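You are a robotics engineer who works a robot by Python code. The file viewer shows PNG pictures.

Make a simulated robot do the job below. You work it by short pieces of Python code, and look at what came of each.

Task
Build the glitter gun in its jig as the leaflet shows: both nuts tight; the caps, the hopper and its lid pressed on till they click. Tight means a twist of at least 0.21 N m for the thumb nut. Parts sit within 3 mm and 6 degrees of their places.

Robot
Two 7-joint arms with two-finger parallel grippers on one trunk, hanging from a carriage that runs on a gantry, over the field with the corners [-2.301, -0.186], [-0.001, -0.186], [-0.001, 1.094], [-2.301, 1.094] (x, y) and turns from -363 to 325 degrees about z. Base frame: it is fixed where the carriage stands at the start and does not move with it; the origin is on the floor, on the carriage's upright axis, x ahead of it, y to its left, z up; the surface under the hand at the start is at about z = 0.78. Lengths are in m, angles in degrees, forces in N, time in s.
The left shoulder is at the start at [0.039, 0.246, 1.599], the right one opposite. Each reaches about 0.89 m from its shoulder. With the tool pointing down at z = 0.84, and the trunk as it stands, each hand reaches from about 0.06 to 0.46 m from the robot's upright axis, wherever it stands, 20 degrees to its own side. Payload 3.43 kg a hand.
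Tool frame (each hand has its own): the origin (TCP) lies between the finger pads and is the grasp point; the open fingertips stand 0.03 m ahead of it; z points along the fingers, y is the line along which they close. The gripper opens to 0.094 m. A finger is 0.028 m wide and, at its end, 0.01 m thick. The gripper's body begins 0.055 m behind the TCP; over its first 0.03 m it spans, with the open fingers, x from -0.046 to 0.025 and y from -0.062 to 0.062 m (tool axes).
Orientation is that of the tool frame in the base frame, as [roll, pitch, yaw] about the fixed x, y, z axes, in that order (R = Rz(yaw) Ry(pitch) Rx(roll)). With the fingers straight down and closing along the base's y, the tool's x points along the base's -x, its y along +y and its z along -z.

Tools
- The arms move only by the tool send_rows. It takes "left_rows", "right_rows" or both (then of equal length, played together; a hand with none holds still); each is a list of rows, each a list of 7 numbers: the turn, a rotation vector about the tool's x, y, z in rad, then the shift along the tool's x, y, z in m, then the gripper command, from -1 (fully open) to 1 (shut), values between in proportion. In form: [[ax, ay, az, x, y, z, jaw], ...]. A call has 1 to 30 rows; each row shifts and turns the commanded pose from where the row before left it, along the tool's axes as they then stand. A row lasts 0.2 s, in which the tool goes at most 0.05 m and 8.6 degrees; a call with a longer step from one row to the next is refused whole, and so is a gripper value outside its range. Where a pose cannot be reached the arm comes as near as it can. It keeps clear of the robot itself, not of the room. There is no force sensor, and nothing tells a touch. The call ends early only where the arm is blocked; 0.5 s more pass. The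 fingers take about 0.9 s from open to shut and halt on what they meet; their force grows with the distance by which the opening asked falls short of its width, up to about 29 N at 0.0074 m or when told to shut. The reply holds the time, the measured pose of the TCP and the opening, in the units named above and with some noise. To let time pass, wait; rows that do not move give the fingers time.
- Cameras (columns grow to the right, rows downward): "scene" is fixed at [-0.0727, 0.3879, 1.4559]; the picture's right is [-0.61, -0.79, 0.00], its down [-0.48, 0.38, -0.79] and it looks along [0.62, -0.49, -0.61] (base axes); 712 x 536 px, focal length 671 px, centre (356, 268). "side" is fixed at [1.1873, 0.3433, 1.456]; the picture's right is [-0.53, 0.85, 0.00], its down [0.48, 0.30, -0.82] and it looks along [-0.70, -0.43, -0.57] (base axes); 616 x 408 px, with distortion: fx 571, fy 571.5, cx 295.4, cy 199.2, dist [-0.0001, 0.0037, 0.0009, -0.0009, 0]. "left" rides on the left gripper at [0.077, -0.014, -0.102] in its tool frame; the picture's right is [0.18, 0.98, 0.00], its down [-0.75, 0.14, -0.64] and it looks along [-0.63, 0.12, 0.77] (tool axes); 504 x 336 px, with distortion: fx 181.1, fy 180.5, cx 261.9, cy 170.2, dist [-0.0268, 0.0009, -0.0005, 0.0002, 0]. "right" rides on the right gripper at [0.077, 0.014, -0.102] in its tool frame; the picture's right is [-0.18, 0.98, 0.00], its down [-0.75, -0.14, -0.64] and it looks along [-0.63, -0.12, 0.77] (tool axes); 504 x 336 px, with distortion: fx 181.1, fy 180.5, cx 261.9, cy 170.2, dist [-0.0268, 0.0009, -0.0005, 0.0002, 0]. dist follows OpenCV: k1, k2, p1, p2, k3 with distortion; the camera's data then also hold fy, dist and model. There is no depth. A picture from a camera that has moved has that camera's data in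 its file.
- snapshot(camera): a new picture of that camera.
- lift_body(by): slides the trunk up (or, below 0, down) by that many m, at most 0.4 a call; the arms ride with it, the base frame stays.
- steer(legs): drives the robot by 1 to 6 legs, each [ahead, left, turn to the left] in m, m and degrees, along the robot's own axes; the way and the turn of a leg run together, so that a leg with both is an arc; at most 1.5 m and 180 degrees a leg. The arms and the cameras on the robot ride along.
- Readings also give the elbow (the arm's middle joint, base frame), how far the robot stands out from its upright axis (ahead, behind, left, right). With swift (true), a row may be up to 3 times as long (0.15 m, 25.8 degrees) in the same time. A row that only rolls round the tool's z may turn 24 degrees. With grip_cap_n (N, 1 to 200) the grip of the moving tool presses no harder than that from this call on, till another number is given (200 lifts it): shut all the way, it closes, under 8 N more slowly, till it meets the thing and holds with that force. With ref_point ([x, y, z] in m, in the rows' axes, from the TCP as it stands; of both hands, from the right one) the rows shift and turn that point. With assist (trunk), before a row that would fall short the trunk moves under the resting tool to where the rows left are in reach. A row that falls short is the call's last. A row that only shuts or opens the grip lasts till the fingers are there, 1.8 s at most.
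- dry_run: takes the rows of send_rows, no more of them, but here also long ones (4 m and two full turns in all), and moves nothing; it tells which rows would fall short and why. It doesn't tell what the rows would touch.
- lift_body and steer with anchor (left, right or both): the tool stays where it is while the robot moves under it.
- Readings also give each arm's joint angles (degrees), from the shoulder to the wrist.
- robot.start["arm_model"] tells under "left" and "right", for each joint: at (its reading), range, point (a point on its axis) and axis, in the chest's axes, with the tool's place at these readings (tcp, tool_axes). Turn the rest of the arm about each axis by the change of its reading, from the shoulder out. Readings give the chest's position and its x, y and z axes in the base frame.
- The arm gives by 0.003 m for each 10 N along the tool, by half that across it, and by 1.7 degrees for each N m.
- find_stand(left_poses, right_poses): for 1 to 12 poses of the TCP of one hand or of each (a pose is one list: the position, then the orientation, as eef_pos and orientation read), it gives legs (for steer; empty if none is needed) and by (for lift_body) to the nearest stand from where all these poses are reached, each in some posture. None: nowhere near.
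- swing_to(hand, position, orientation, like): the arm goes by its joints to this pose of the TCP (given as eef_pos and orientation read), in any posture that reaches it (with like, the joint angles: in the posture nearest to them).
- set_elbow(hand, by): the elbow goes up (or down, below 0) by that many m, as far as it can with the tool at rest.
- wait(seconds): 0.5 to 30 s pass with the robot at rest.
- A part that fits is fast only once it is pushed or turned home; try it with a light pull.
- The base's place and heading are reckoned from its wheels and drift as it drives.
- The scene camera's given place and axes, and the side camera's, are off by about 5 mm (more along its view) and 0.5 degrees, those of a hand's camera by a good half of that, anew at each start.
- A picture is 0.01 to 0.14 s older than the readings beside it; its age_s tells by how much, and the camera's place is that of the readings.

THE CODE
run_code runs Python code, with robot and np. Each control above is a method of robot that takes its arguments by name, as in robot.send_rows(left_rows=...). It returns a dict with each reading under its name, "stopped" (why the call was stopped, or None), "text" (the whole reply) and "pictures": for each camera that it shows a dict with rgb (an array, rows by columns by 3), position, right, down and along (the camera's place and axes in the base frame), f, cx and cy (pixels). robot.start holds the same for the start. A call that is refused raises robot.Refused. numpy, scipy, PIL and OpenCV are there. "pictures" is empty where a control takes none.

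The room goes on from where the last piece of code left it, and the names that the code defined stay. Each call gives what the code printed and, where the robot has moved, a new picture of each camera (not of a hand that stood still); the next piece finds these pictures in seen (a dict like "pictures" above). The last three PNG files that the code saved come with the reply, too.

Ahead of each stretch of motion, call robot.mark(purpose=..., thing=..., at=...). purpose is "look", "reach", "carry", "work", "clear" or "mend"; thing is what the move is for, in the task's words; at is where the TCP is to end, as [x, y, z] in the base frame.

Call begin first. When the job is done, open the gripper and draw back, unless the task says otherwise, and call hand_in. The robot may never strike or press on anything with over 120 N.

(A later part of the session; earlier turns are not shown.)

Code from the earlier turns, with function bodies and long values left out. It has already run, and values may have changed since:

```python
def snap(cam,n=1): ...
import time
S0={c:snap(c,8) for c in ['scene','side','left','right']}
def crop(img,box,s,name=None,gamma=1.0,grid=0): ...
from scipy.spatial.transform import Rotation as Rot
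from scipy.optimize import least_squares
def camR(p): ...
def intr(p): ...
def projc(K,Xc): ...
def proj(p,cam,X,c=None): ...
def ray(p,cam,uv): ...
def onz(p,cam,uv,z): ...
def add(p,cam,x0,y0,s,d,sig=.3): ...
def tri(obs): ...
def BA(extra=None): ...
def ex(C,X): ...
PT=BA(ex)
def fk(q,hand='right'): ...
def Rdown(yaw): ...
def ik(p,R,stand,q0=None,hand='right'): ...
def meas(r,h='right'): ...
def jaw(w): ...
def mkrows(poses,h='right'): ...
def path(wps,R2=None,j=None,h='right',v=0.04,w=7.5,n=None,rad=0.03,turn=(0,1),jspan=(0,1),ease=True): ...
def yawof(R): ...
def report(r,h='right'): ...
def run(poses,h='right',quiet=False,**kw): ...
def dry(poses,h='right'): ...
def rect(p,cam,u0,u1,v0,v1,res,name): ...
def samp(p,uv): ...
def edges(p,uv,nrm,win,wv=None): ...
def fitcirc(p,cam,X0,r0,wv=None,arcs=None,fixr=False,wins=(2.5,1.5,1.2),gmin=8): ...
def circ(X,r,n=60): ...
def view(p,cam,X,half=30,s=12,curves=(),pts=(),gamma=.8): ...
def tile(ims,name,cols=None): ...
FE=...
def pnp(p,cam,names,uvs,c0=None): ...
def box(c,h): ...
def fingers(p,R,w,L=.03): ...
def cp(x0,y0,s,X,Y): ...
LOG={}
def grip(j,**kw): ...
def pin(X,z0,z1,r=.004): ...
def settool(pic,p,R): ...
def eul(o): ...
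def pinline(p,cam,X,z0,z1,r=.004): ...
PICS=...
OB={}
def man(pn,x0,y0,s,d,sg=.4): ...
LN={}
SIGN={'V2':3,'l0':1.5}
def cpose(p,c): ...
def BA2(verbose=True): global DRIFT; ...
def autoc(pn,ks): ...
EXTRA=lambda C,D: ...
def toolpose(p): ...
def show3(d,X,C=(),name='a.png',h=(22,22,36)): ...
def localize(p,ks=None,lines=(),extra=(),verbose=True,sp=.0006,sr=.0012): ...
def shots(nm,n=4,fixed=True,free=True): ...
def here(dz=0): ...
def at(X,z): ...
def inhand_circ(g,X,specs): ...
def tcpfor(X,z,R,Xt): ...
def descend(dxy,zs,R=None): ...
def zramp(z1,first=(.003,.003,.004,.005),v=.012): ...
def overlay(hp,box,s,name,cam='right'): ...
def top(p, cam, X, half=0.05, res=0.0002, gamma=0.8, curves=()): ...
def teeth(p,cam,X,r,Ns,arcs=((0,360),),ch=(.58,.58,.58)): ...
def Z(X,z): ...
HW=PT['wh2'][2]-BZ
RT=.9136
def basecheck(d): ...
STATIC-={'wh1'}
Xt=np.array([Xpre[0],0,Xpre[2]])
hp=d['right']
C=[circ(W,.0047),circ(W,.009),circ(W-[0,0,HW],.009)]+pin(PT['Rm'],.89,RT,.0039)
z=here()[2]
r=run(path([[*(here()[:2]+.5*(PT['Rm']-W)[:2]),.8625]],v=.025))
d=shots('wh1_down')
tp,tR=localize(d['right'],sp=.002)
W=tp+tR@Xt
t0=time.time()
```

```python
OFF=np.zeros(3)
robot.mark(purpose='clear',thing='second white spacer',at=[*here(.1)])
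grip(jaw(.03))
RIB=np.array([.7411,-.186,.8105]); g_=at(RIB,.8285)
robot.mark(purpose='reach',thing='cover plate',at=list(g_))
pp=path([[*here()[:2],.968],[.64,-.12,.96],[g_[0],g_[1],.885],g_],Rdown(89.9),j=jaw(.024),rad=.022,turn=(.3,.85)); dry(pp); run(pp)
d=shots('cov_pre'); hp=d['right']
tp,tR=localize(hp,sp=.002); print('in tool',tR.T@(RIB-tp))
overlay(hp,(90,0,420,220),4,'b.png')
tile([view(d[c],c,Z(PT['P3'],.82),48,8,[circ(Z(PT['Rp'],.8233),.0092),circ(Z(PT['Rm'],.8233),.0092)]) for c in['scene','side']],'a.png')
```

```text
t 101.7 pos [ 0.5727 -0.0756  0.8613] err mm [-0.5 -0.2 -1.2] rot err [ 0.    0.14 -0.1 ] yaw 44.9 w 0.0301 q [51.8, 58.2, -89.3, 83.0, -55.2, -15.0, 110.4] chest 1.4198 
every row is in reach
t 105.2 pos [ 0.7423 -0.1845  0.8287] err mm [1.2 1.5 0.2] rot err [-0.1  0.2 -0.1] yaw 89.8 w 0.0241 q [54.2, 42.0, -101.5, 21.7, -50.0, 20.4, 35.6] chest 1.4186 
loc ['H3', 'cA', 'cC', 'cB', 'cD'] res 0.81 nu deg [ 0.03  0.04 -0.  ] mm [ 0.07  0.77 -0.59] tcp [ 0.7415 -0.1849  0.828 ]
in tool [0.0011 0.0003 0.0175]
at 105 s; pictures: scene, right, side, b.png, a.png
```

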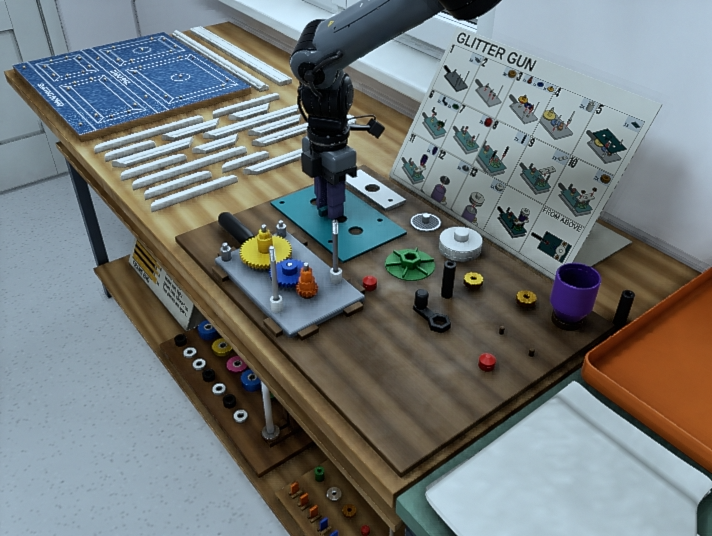

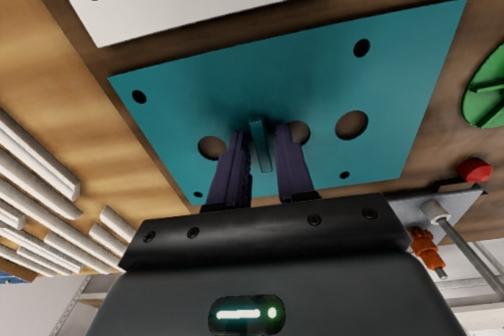

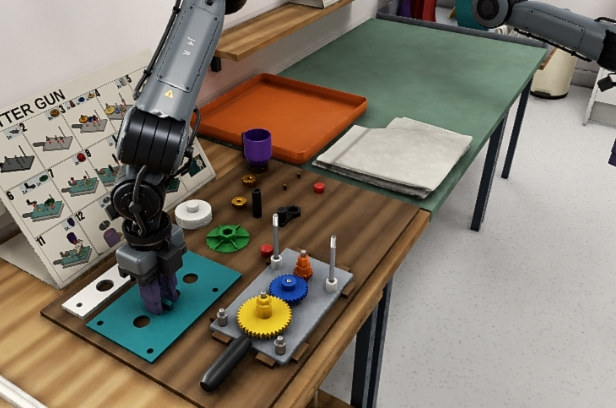

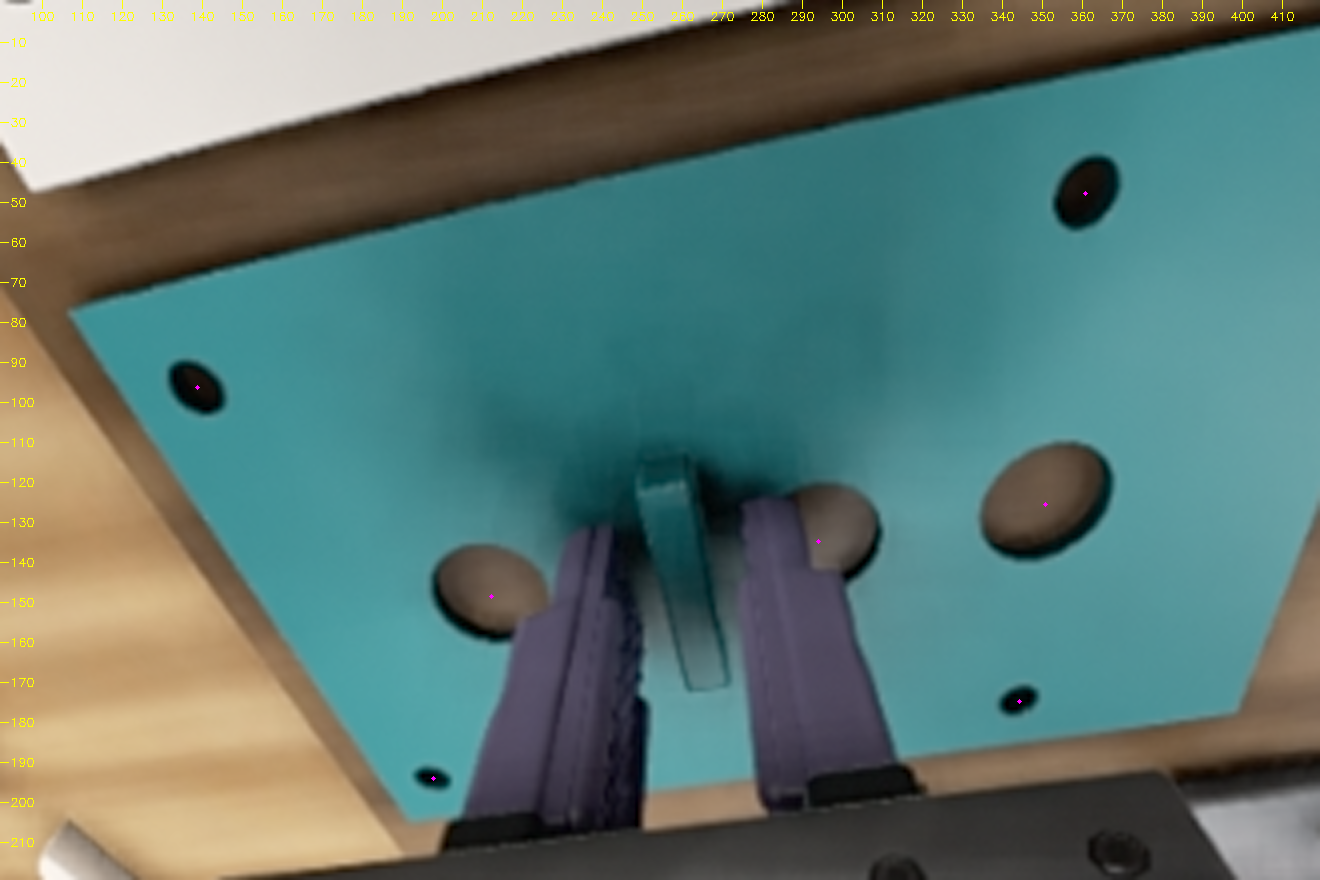

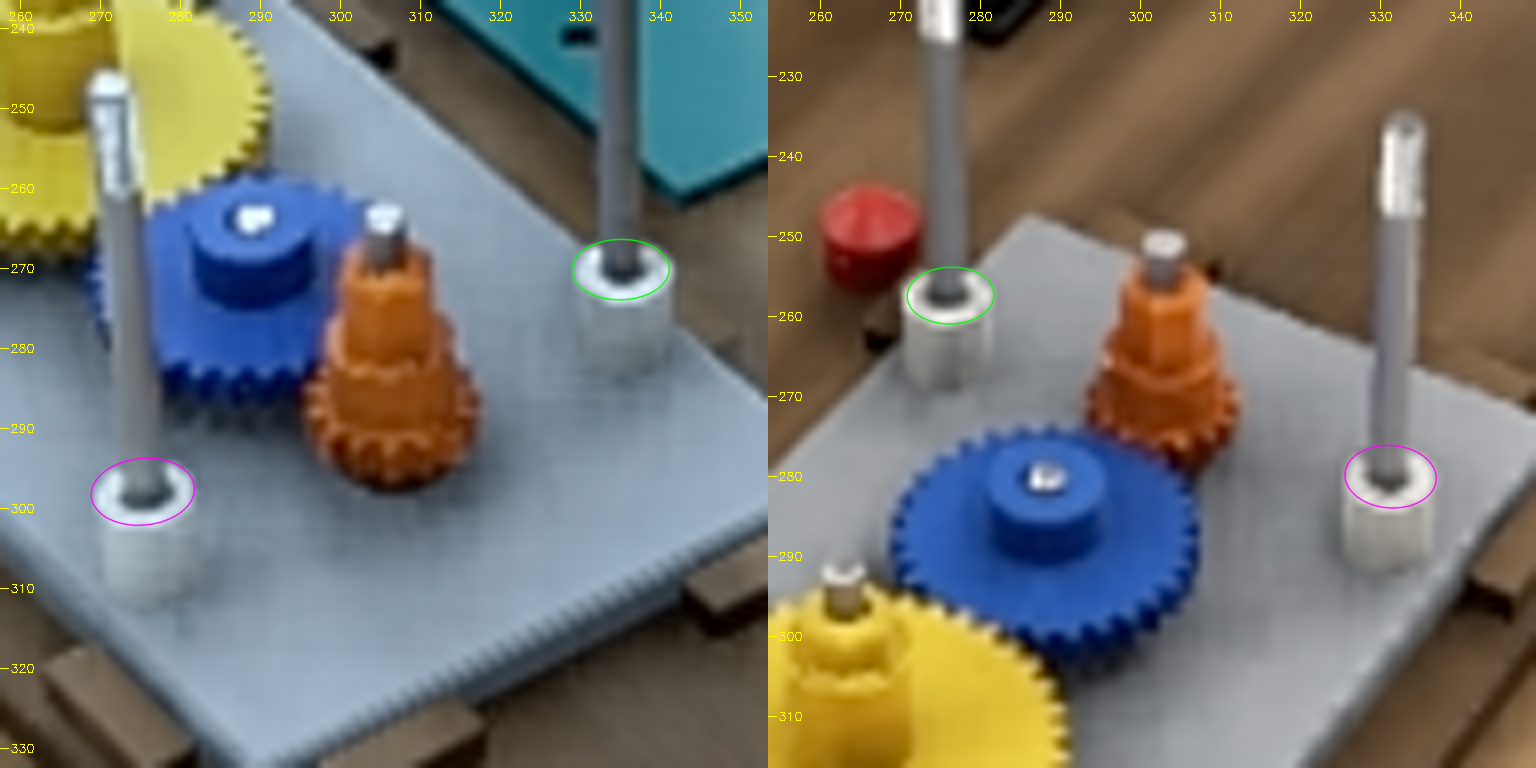

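```python
COVK=['cA','cB','cC','cD','H1','H2','H3']
COV={k:PT[k]-PT['H3']*[1,1,0]-[0,0,.79655] for k in COVK}   # cover frame: origin at hole 3, top face
STATIC-=set(COVK)
grip(1.,grip_cap_n=200)
e=np.array([.6463,-.0199,.957])
robot.mark(purpose='carry',thing='cover plate',at=[e[0],e[1],.8605])
pp=path([[*here()[:2],.985],[e[0],e[1],.988],e],Rdown(89.9),rad=.02,v=.03); dry(pp); run(pp)
d=shots('cov_over',6); hp=d['right']
def fitbody(d,model,T0,cams_,FEs,extra=None,wins=(2.5,1.5,1.2),prior=(.02,.004)):
    """6-dof pose of a flat part from its holes; T0=(R,t)"""
    R0,t0=T0; x=np.zeros(6)
    for it in range(2):
        R=Rot.from_rotvec(x[:3]).as_matrix()@R0; t=t0+x[3:]; ob=[]
        for cam in cams_:
            for k,m in model.items():
                r0,wv=FEs[k]; f=fitcirc(d[cam],cam,t+R@m,r0,wv[cam] if isinstance(wv,dict) else wv,wins=wins if it==0 else (1.3,1.2),gmin=6)
                if f and f['inl']>.7 and abs(f['r']-r0)<.0008: ob.append((cam,k,f['uv'],.15 if r0>.006 else .2))
        def fn(x):
            R=Rot.from_rotvec(x[:3]).as_matrix()@R0; t=t0+x[3:]
            return np.concatenate([(proj(d[c],c,t+R@model[k])[0]-uv)/s for c,k,uv,s in ob]+[x[:3]/prior[0],x[3:]/prior[1]])
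        s=least_squares(fn,x,loss='soft_l1',x_scale=.001); x=s.x
    R=Rot.from_rotvec(x[:3]).as_matrix()@R0; t=t0+x[3:]
    print('body',[(c[:2],k) for c,k,_,_ in ob],'res %.2f'%np.sqrt((s.fun[:-6]**2).mean()),'t',t,'rot',np.degrees(Rot.from_matrix(R).as_rotvec()).round(2))
    return R,t
tp,tR=toolpose(hp); T0=(np.eye(3),np.array([.5743,-.0209,.957-.0314]))
C=[circ(T0[1]+COV[k],FE[k][0]) for k in COVK]
tile([view(d['scene'],'scene',tp-[.02,0,.03],80,5,C),view(d['side'],'side',tp-[.02,0,.03],80,5,C)],'a.png')
overlay(hp,(0,0,504,230),3,'b.png')
```

```text
t 105.9 pos [ 0.7427 -0.185   0.8288] err mm [1.6 1.  0.3] rot err [-0.1  0.2 -0.1] yaw 89.8 w 0.0095 q [54.2, 42.0, -101.6, 21.7, -50.0, 20.4, 35.6] chest 1.4185 
every row is in reach
t 109.6 pos [ 0.6468 -0.0204  0.957 ] err mm [ 0.5 -0.5  0. ] rot err [ 0.   0.1 -0.1] yaw 89.8 w 0.0095 q [67.6, 53.7, -90.2, 74.2, -68.7, -7.7, 64.7] chest 1.4185
at 110 s; pictures: scene, right, side, a.png, b.png
```

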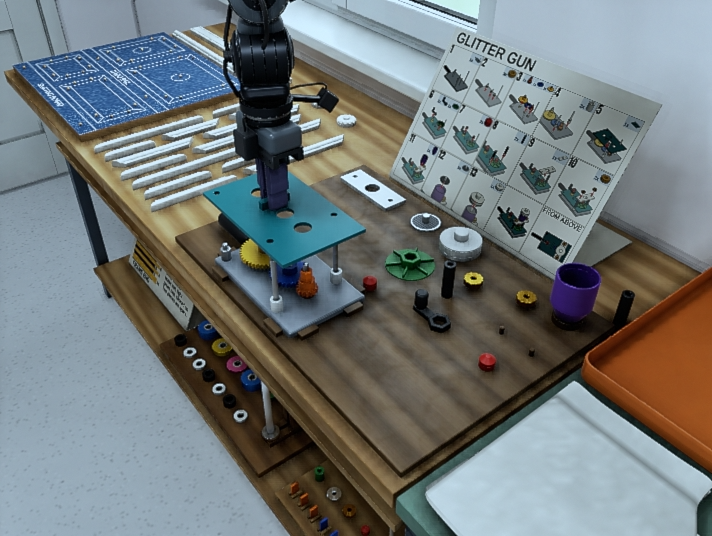

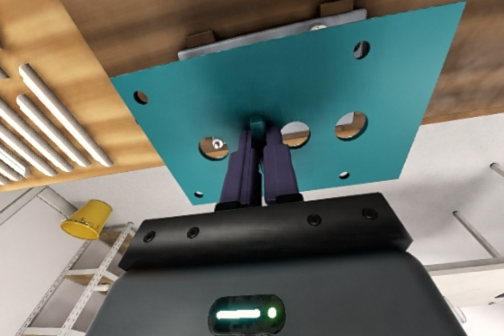

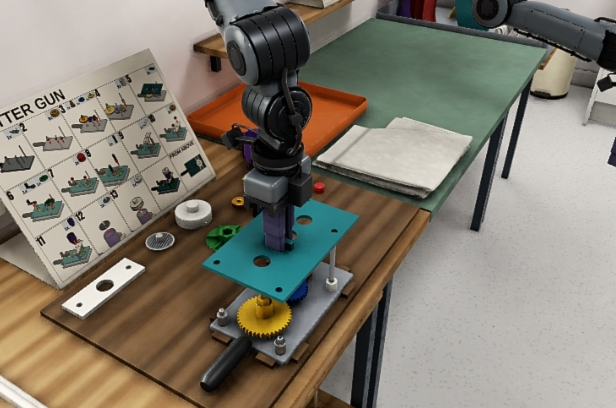

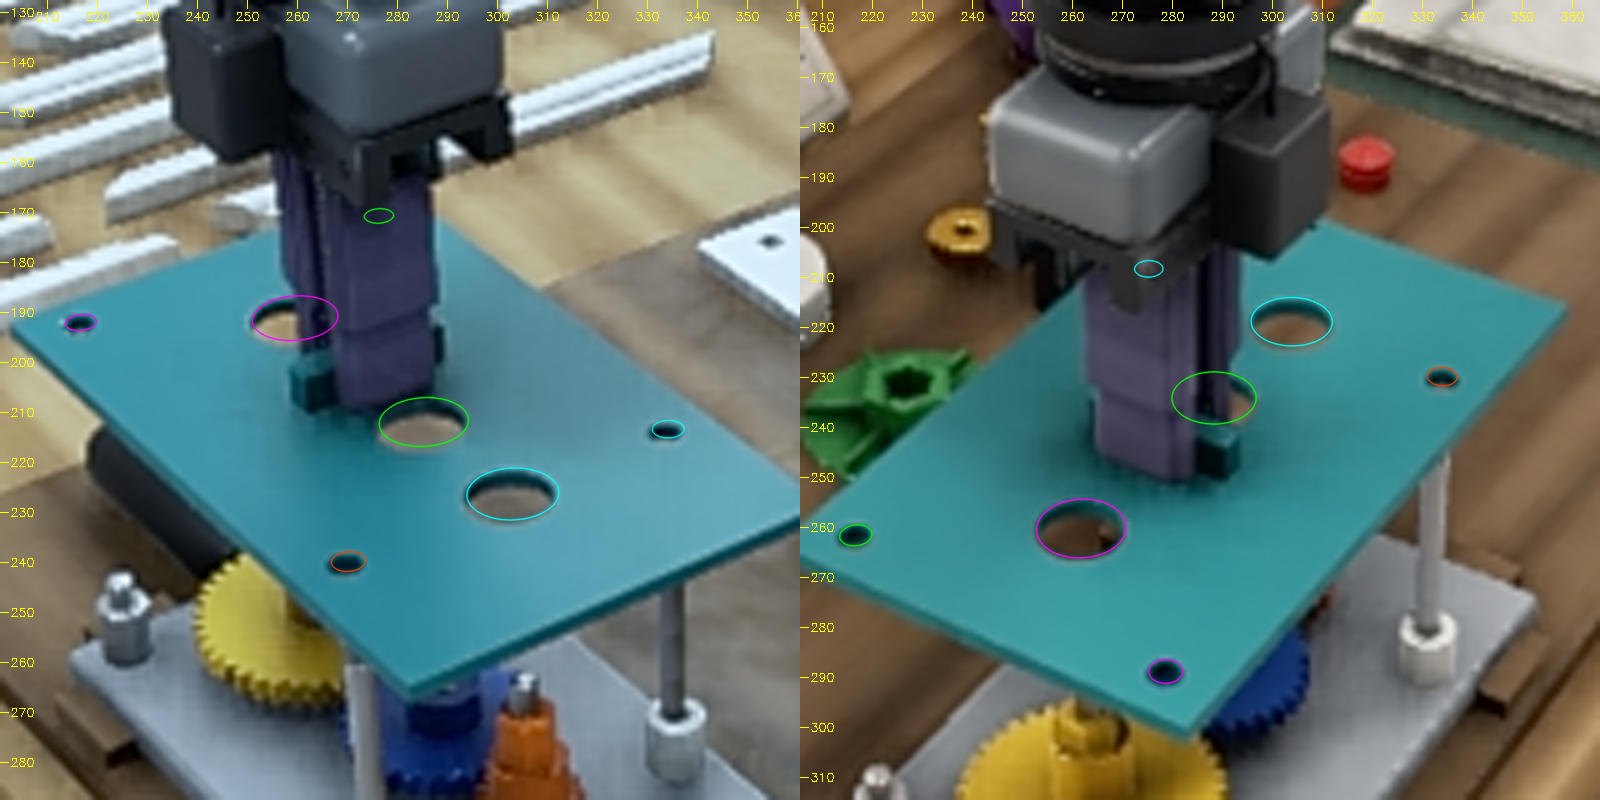

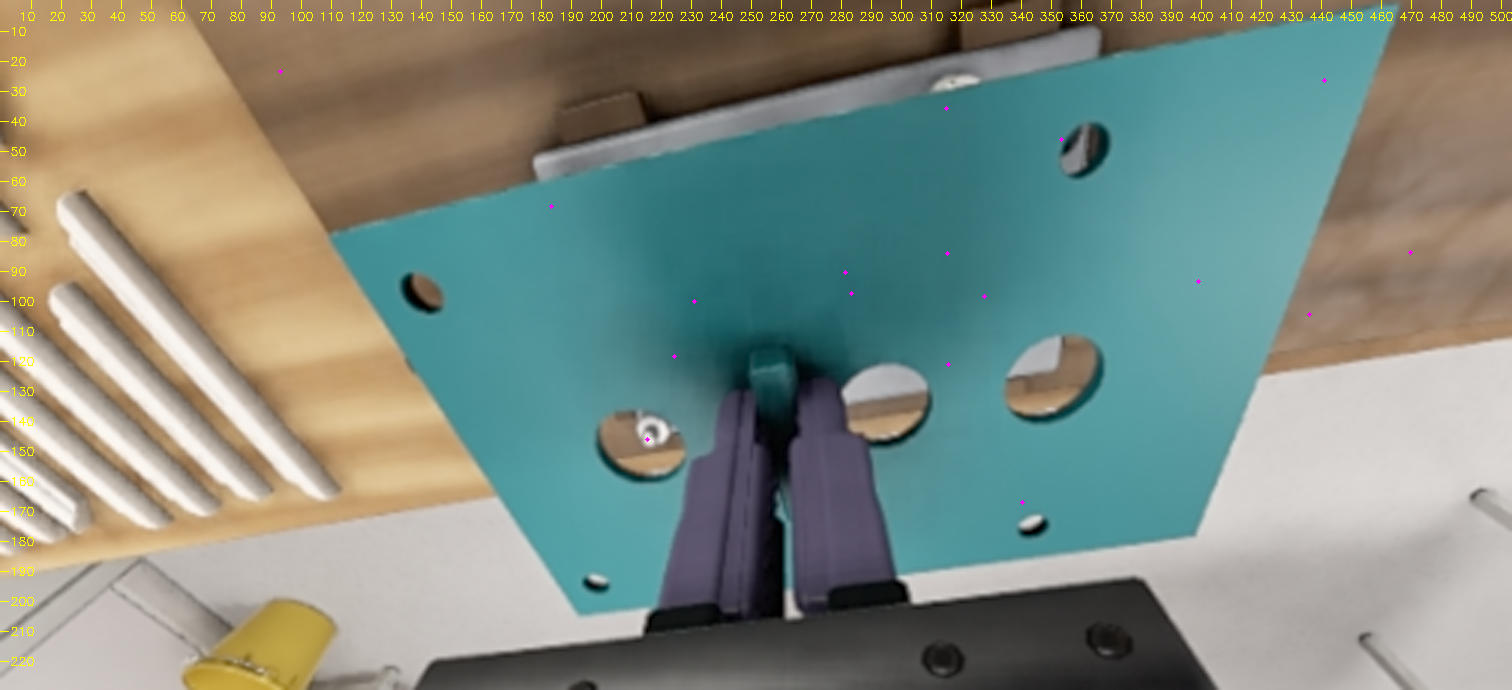

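```python
TE=(-.3,.7,.6)
FC={k:(.0126 if k[0]=='H' else .0047,TE) for k in COVK}
def covreport(d,T0):
    R,t=fitbody(d,COV,T0,['scene','side'],FC)
    for k,q in [('cC','Rm'),('cD','Rp'),('cB','Qm'),('cA','Qp'),('H1','P1'),('H2','P2'),('H3','P3')]:
        X=t+R@COV[k]; print('  ',k,'->',q,((PT[q]-X)[:2]*1e3).round(2),'z %.4f'%X[2])
    return R,t
Tc=covreport(d,T0)
Th=fitbody(d,COV,T0,['right'],FC)
```

```text
body [('sc', 'cA'), ('sc', 'cC'), ('sc', 'cD'), ('sc', 'H3'), ('si', 'cA'), ('si', 'cB'), ('si', 'cD'), ('si', 'H1'), ('si', 'H3')] res 0.79 t [ 0.5747 -0.0204  0.9243] rot [-0.05 -0.25 -0.19]
   cC -> Rm [-0.36 -0.42] z 0.9244
   cD -> Rp [-0.68 -0.5 ] z 0.9243
   cB -> Qm [-0.53 -0.3 ] z 0.9251
   cA -> Qp [-1.01 -0.31] z 0.9250
   H1 -> P1 [-0.7  -0.06] z 0.9248
   H2 -> P2 [-0.42 -0.41] z 0.9245
   H3 -> P3 [-0.34 -0.61] z 0.9243
body [('ri', 'cB'), ('ri', 'cC'), ('ri', 'H1'), ('ri', 'H3')] res 0.21 t [ 0.5743 -0.0199  0.9249] rot [-0.46  0.05 -0.07]
at 110 s; pictures: none, as the robot has not moved
```

```python
z=here()[2]
r=run(descend((-.0006,-.0004),[z-.002,z-.004,z-.006,z-.009,z-.013,z-.018],Rdown(90.03)))
d=shots('cov_in',4); Tc=covreport(d,(Tc[0],Tc[1]+[-.0006,-.0004,-.018]))
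assert abs(Tc[1][2]-(here()[2]-.0327))<.002
z=here()[2]
r=run(path([[*here()[:2],.886]],v=.015))
d=shots('cov_mid',6); Tc=covreport(d,(Tc[0],Tc[1]+[0,0,.886-z]))
C=[circ(Tc[1]+Tc[0]@COV[k],FC[k][0]) for k in COVK]
tile([view(d[c],c,Tc[1]+[.06,0,0],80,5,C) for c in['scene','side']],'a.png')
```

```text
t 111.2 pos [ 0.645  -0.0179  0.9396] err mm [-0.7  2.4  0.6] rot err [ 0.1  -0.   -0.23] yaw 89.8 w 0.0095 q [66.5, 52.4, -92.1, 72.1, -65.8, -7.2, 64.1] chest 1.4196 
body [('sc', 'cA'), ('sc', 'H3'), ('si', 'cA'), ('si', 'cB'), ('si', 'H1'), ('si', 'H3')] res 0.65 t [ 0.5735 -0.0205  0.9062] rot [-0.35 -0.22 -0.11]
   cC -> Rm [ 0.77 -0.31] z 0.9065
   cD -> Rp [ 0.6  -0.38] z 0.9059
   cB -> Qm [ 0.59 -0.42] z 0.9071
   cA -> Qp [ 0.27 -0.43] z 0.9064
   H1 -> P1 [ 0.5  -0.13] z 0.9066
   H2 -> P2 [ 0.78 -0.37] z 0.9063
   H3 -> P3 [ 0.86 -0.5 ] z 0.9061
t 112.6 pos [ 0.6447 -0.0193  0.887 ] err mm [-1.  1.  1.] rot err [-0.   -0.1  -0.13] yaw 89.9 w 0.0095 q [61.7, 47.9, -93.1, 63.9, -60.0, -6.4, 60.4] chest 1.4196 
body [('sc', 'cA'), ('sc', 'cC'), ('sc', 'cD'), ('sc', 'H2'), ('sc', 'H3'), ('si', 'cA'), ('si', 'cB'), ('si', 'cD'), ('si', 'H1'), ('si', 'H3')] res 0.48 t [ 0.5732 -0.0207  0.8543] rot [-0.04  0.03  0.  ]
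   cC -> Rm [ 0.96 -0.07] z 0.8544
   cD -> Rp [ 0.99 -0.14] z 0.8543
   cB -> Qm [ 0.78 -0.46] z 0.8543
   cA -> Qp [ 0.66 -0.47] z 0.8542
   H1 -> P1 [ 0.79 -0.1 ] z 0.8542
   H2 -> P2 [ 1.07 -0.21] z 0.8543
   H3 -> P3 [ 1.15 -0.26] z 0.8543
at 113 s; pictures: scene, right, side, a.png
```

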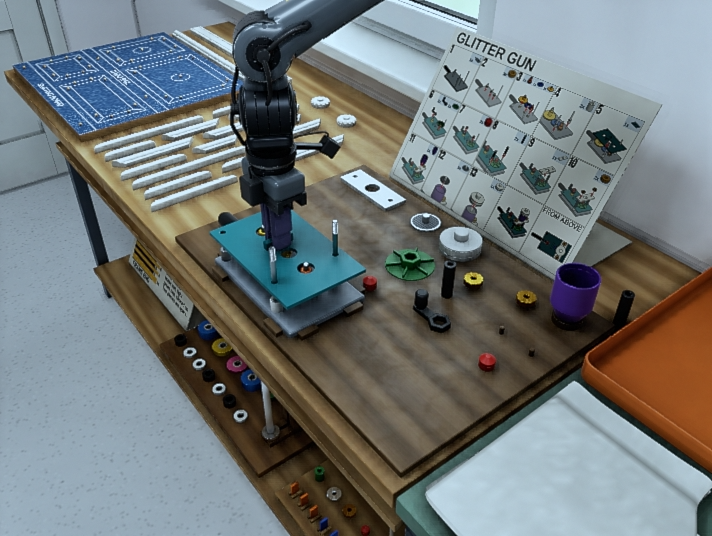

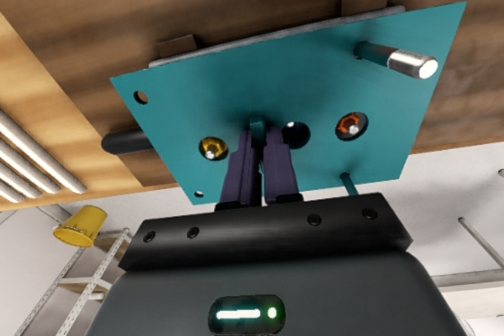

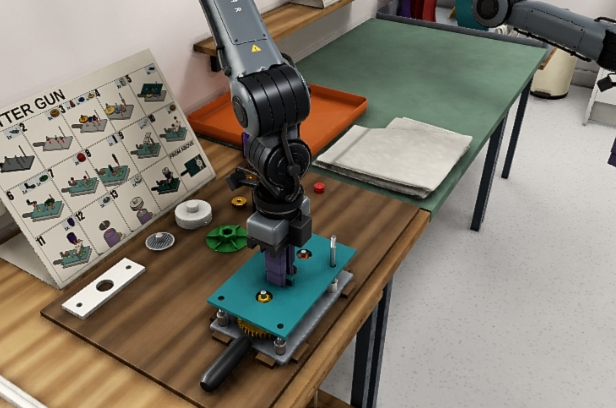

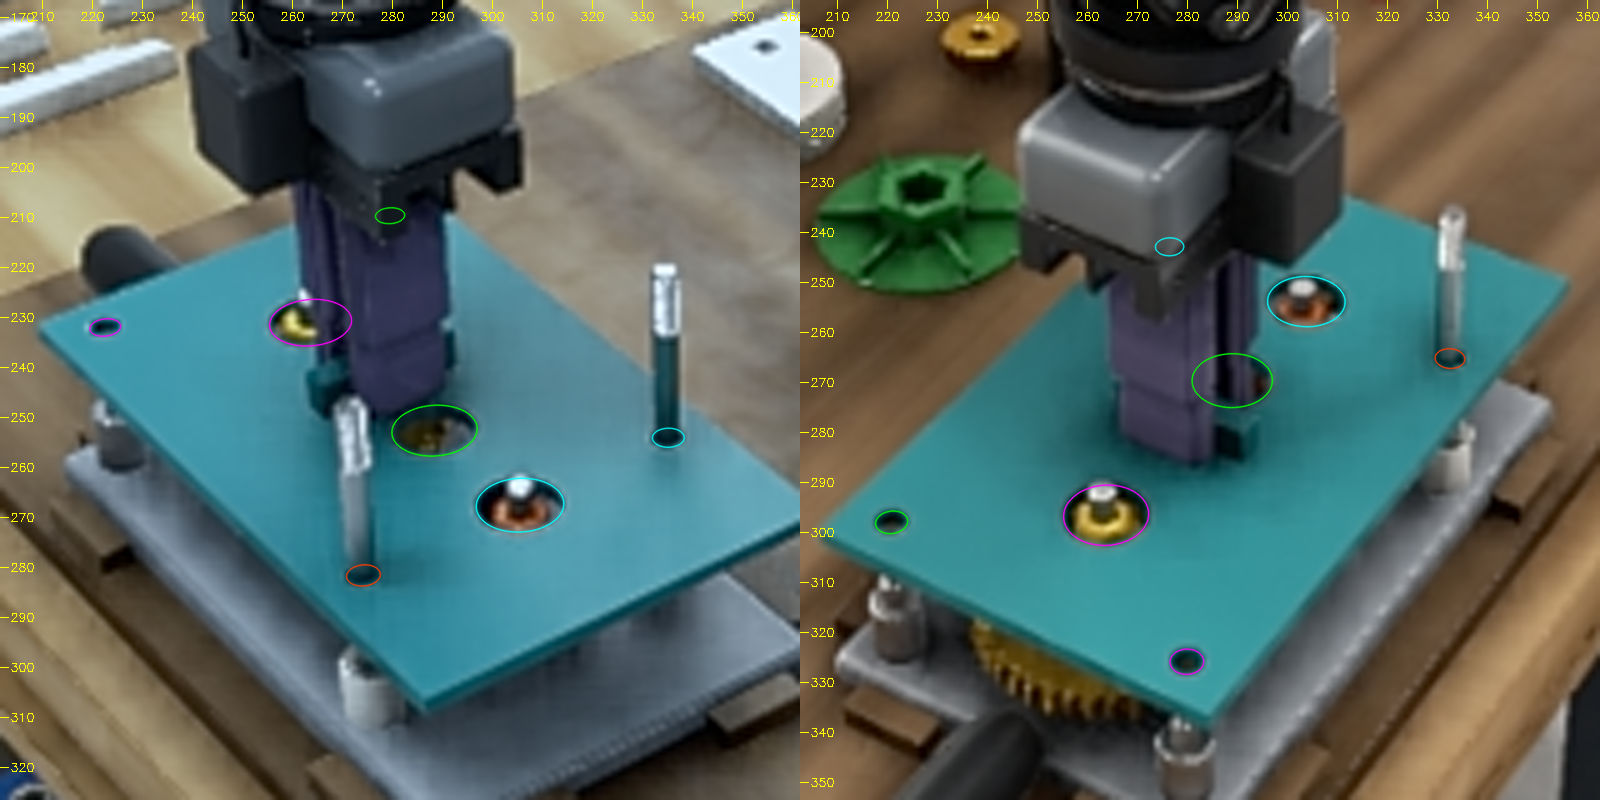

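```python
z=here()[2]
r=run(descend((.0009,-.0003),[z-.002,z-.005,z-.008,z-.012,z-.015]))
d=shots('cov_mid2',4); Tc=covreport(d,(Tc[0],Tc[1]+[.0009,-.0003,-.015]))
assert abs(Tc[1][2]-(here()[2]-.0318))<.0015
dxy=np.mean([(PT[q]-(Tc[1]+Tc[0]@COV[k]))[:2] for k,q in [('cB','Qm'),('cA','Qp'),('H2','P2'),('H3','P3')]],0); print(dxy)
assert np.linalg.norm(dxy)<.0012
z=here()[2]
r=run(descend(dxy*.7,[z-.0015,z-.004,z-.007,z-.009,z-.011]))
d=shots('cov_down',6); Tc=covreport(d,(Tc[0],Tc[1]+[*dxy,-.0105]))
C=[circ(Tc[1]+Tc[0]@COV[k],FC[k][0]) for k in COVK]
tile([view(d[c],c,Tc[1]+[.06,0,0],80,5) for c in['scene','side']],'a.png')
```

```text
t 113.9 pos [ 0.6457 -0.0202  0.8725] err mm [-0.9  0.4  1.5] rot err [-0.1  -0.   -0.03] yaw 90.0 w 0.0095 q [60.5, 46.0, -93.4, 60.3, -58.5, -5.6, 58.9] chest 1.4196 
body [('sc', 'cA'), ('sc', 'cC'), ('sc', 'cD'), ('sc', 'H3'), ('si', 'cA'), ('si', 'cB'), ('si', 'cD'), ('si', 'H3')] res 0.42 t [ 0.5744 -0.0206  0.8395] rot [-0.12  0.08 -0.04]
   cC -> Rm [-0.18 -0.22] z 0.8396
   cD -> Rp [-0.23 -0.3 ] z 0.8394
   cB -> Qm [-0.35 -0.5 ] z 0.8394
   cA -> Qp [-0.56 -0.51] z 0.8392
   H1 -> P1 [-0.38 -0.17] z 0.8393
   H2 -> P2 [-0.1  -0.33] z 0.8394
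   H3 -> P3 [-0.02 -0.42] z 0.8395
[-0.0003 -0.0004]
t 115.0 pos [ 0.6435 -0.0203  0.8616] err mm [-2.9  0.6  1.6] rot err [-0.1   0.   -0.23] yaw 89.8 w 0.0095 q [59.6, 45.1, -93.5, 58.7, -57.5, -5.3, 58.4] chest 1.4197 
body [('sc', 'cC'), ('sc', 'cD'), ('si', 'cD')] res 0.03 t [ 0.5744 -0.021   0.8312] rot [0.23 0.08 0.01]
   cC -> Rm [-0.24  0.22] z 0.8310
   cD -> Rp [-0.19  0.14] z 0.8314
   cB -> Qm [-0.41 -0.19] z 0.8308
   cA -> Qp [-0.53 -0.2 ] z 0.8312
   H1 -> P1 [-0.39  0.18] z 0.8310
   H2 -> P2 [-0.12  0.07] z 0.8311
   H3 -> P3 [-0.04  0.03] z 0.8312
at 115 s; pictures: scene, right, side, a.png
```

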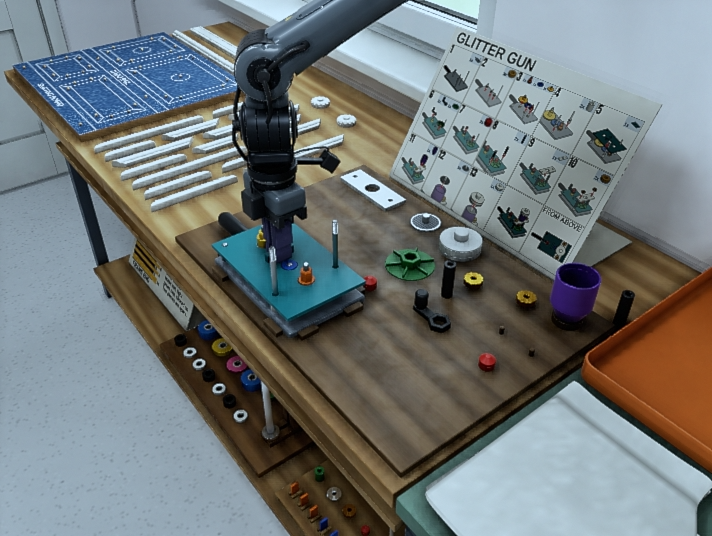

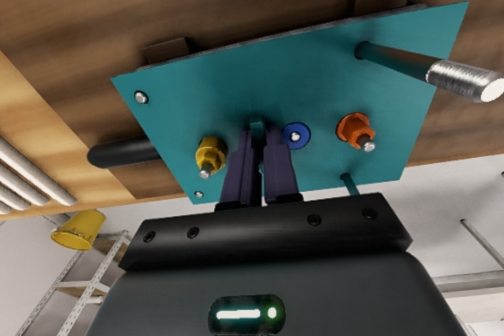

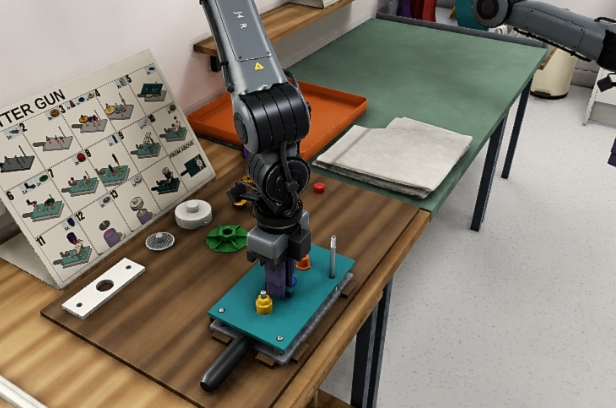

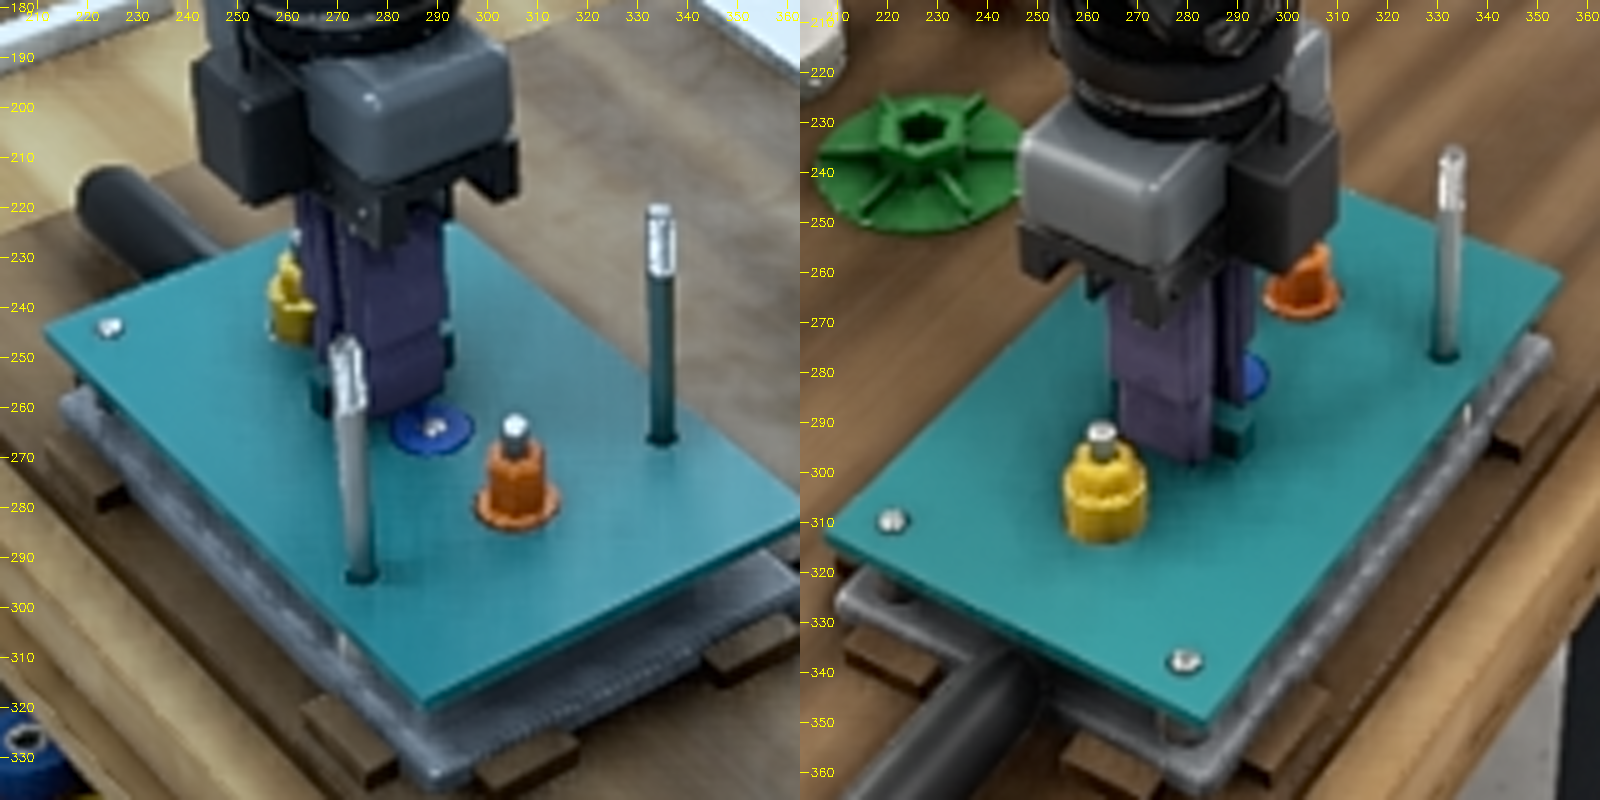

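```python
def hexa(X,af,ang):
    a=np.radians(ang+30+60*np.arange(7)); return np.array(X)+af/np.sqrt(3)*np.c_[np.cos(a),np.sin(a),0*a]
def fithex(p,cam,X0,af0,ang0,wv=None,sides=range(6),wins=(2.5,1.5,1.2),fixaf=False,gmin=3):
    x=np.array([X0[0],X0[1],af0,ang0]); z=X0[2]
    for win in wins:
        P=[];N=[];K=[]
        for k in sides:
            a=np.radians(x[3]+60*k); n=np.array([np.cos(a),np.sin(a),0]); t=np.array([-n[1],n[0],0])
            for s in np.linspace(-.6,.6,7): P.append(np.array([x[0],x[1],z])+n*x[2]/2+t*s*x[2]/2/np.sqrt(3)); N.append(n); K.append(k)
        P=np.array(P);N=np.array(N);K=np.array(K); T_=np.c_[-N[:,1],N[:,0],N[:,2]]
        uv=proj(p,cam,P); t=proj(p,cam,P+1e-5*T_)-uv; n=np.c_[t[:,1],-t[:,0]]; n/=np.linalg.norm(n,axis=1)[:,None]
        sg=((proj(p,cam,P+1e-5*N)-uv)*n).sum(1); n*=np.sign(sg)[:,None]; sc=abs(sg)/1e-5
        e,g,ok=edges(p,uv,n,win,wv); ok&=g>gmin
        Q=onz(p,cam,e[ok],z)[:,:2]
        def f(y):
            a=np.radians(y[3]+60*K[ok]); return (((Q-y[:2])*np.c_[np.cos(a),np.sin(a)]).sum(1)-(af0 if fixaf else y[2])/2)*sc[ok]
        s=least_squares(f,x,loss='cauchy',f_scale=.25,x_scale=[.001,.001,.001,3]); x=s.x
        if fixaf: x[2]=af0
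    return dict(X=np.array([x[0],x[1],z]),af=x[2],ang=x[3],inl=(abs(s.fun)<.45).sum()/len(P))
def ph(f): return '(%.4f %.4f) af %.2f ang %.1f inl %.2f'%(*f['X'][:2],f['af']*1e3,f['ang'],f['inl'])
print(PT['crh'],PT['crk'],PT['green'])
ims=[]
for nm in['yel_pre','blue_pre','wa2_pre']:
    p=LOG[nm]['right']; f=fithex(p,'right',PT['crh'],.018,0,(.58,.58,.58)); print(nm,ph(f))
    ims.append(top(p,'right',PT['crh']+[.012,0,0],.04,.00016,gamma=.5,curves=[hexa(f['X'],f['af'],f['ang'])]))
for nm in['org_over','blue_over','wa3_over']:
    p=LOG[nm]['right']; f=fithex(p,'right',PT['green'],.017,0,(.3,.9,.3),wins=(4,3,2,1.2)); print(nm,ph(f))
    ims.append(top(p,'right',PT['green'],.04,.00016,gamma=.7,curves=[hexa(f['X'],f['af'],f['ang'])]))
tile(ims,'a.png',3)
```

```text
[ 0.4136 -0.1403  0.8016] [ 0.455  -0.1414  0.8261] [ 0.5459 -0.2004  0.8097]
yel_pre (0.4141 -0.1401) af 19.32 ang 0.4 inl 0.60
blue_pre (0.4135 -0.1408) af 19.18 ang -1.4 inl 1.00
wa2_pre (0.4146 -0.1407) af 19.27 ang -0.0 inl 0.83
org_over (0.5463 -0.2001) af 18.75 ang 2.7 inl 0.98
blue_over (0.5466 -0.1999) af 18.74 ang 1.1 inl 0.81
wa3_over (0.5466 -0.1984) af 16.62 ang 1.9 inl 0.88
at 115 s; pictures: a.png
```

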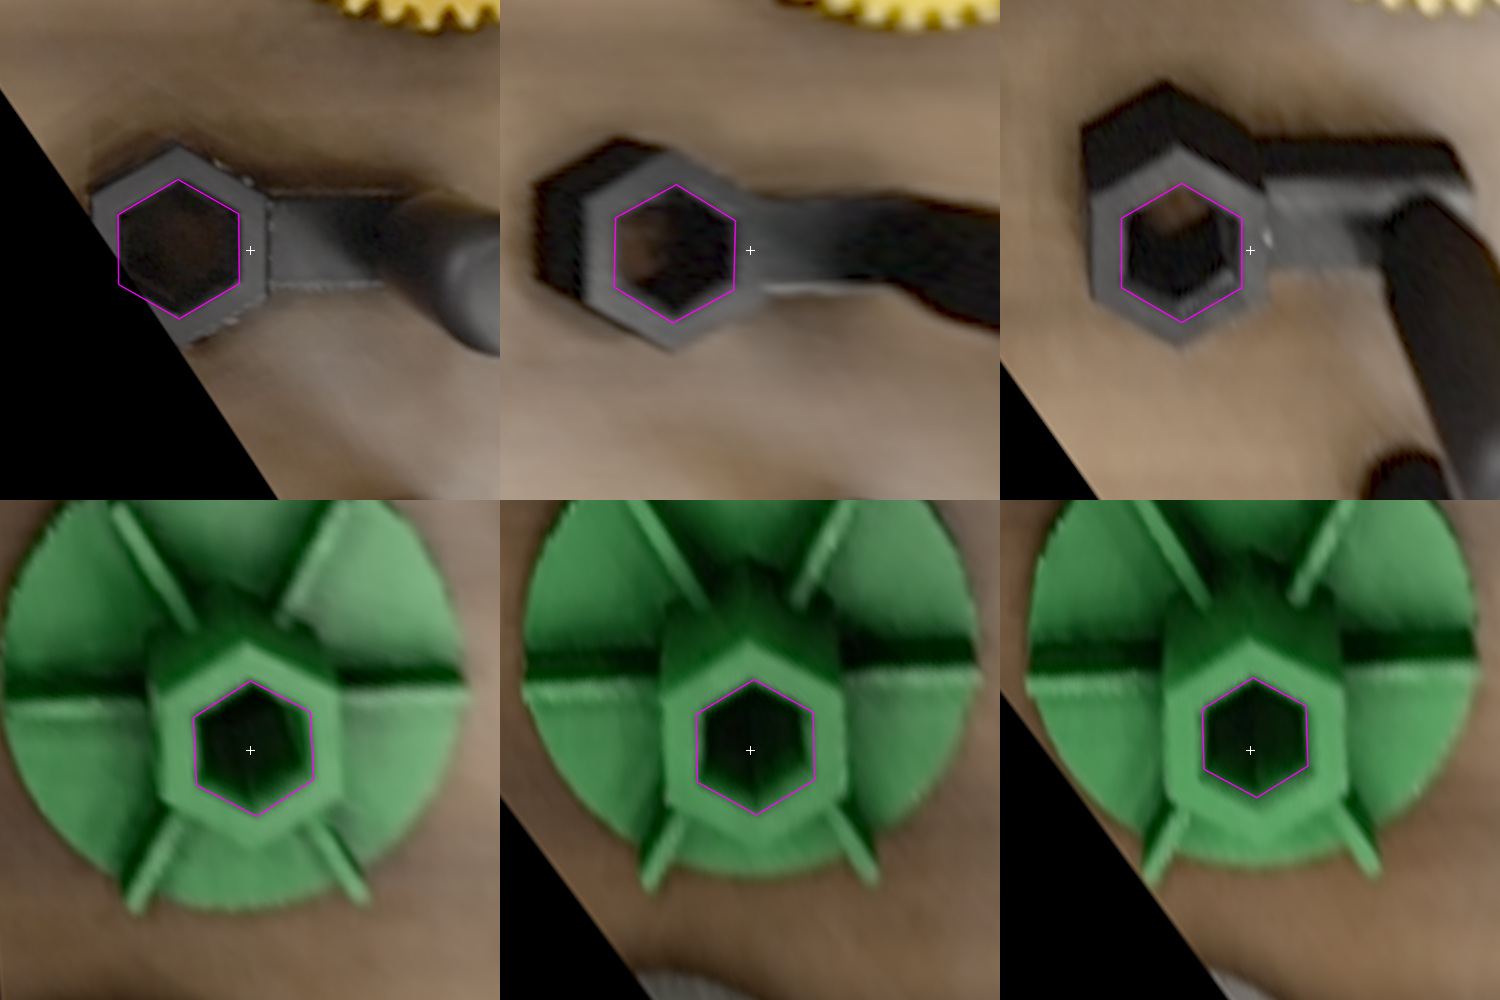

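```python
robot.mark(purpose='clear',thing='cover plate',at=[*here(.1)])
grip(jaw(.018))
g_=np.array([.4548,-.1408,.834])
robot.mark(purpose='reach',thing='crank',at=list(g_))
pp=path([[*here()[:2],.968],[.54,-.10,.965],[g_[0],g_[1],.91],g_],Rdown(20),j=jaw(.032),rad=.022,turn=(.28,.82),jspan=(.25,.6)); dry(pp); run(pp)
d=shots('crank_pre',6); hp=d['right']
f=fithex(hp,'right',PT['crh'],.019,0,(.58,.58,.58)); print(ph(f))
overlay(hp,(0,0,504,230),3,'b.png')
CT=.829
cor=np.array([[.5742-.056,-.0209-.0675,CT],[.5742+.164,-.0209-.0675,CT],[.5742+.164,-.0209+.0675,CT],[.5742-.056,-.0209+.0675,CT],[.5742-.056,-.0209-.0675,CT]])
tile([view(d[c],c,np.array([.635,-.021,.83]),88,5) for c in['scene','side']],'a.png')
corners0=[tri([(S0['scene'],'scene',cp(200,160,6,*a)),(S0['side'],'side',cp(40,200,4,*b))]) for a,b in [((424,257),(447,648)),((788,113),(184,497)),((1241,432),(568,188)),((861,606),(808,296))]]
print(np.array(corners0)-PT['H3'])
```

```text
t 115.8 pos [ 0.6473 -0.0203  0.8634] err mm [0.9 0.6 3.4] rot err [ 0.    0.2  -0.23] yaw 89.8 w 0.0175 q [59.7, 44.9, -93.5, 58.3, -57.6, -4.9, 58.2] chest 1.4197 
every row is in reach
t 121.0 pos [ 0.4546 -0.1405  0.8347] err mm [-0.2  0.3  0.7] rot err [-0.16  0.15  0.1 ] yaw 20.1 w 0.0315 q [41.8, 66.3, -94.6, 102.7, -43.2, -27.0, 140.8] chest 1.4177 
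(0.4142 -0.1406) af 19.85 ang -0.1 inl 0.98
[[ 0.1639  0.0674 -0.0011]
 [ 0.1643 -0.068   0.0004]
 [-0.0556 -0.0668  0.0003]
 [-0.055   0.0672 -0.0003]]
at 121 s; pictures: scene, right, side, b.png, a.png
```

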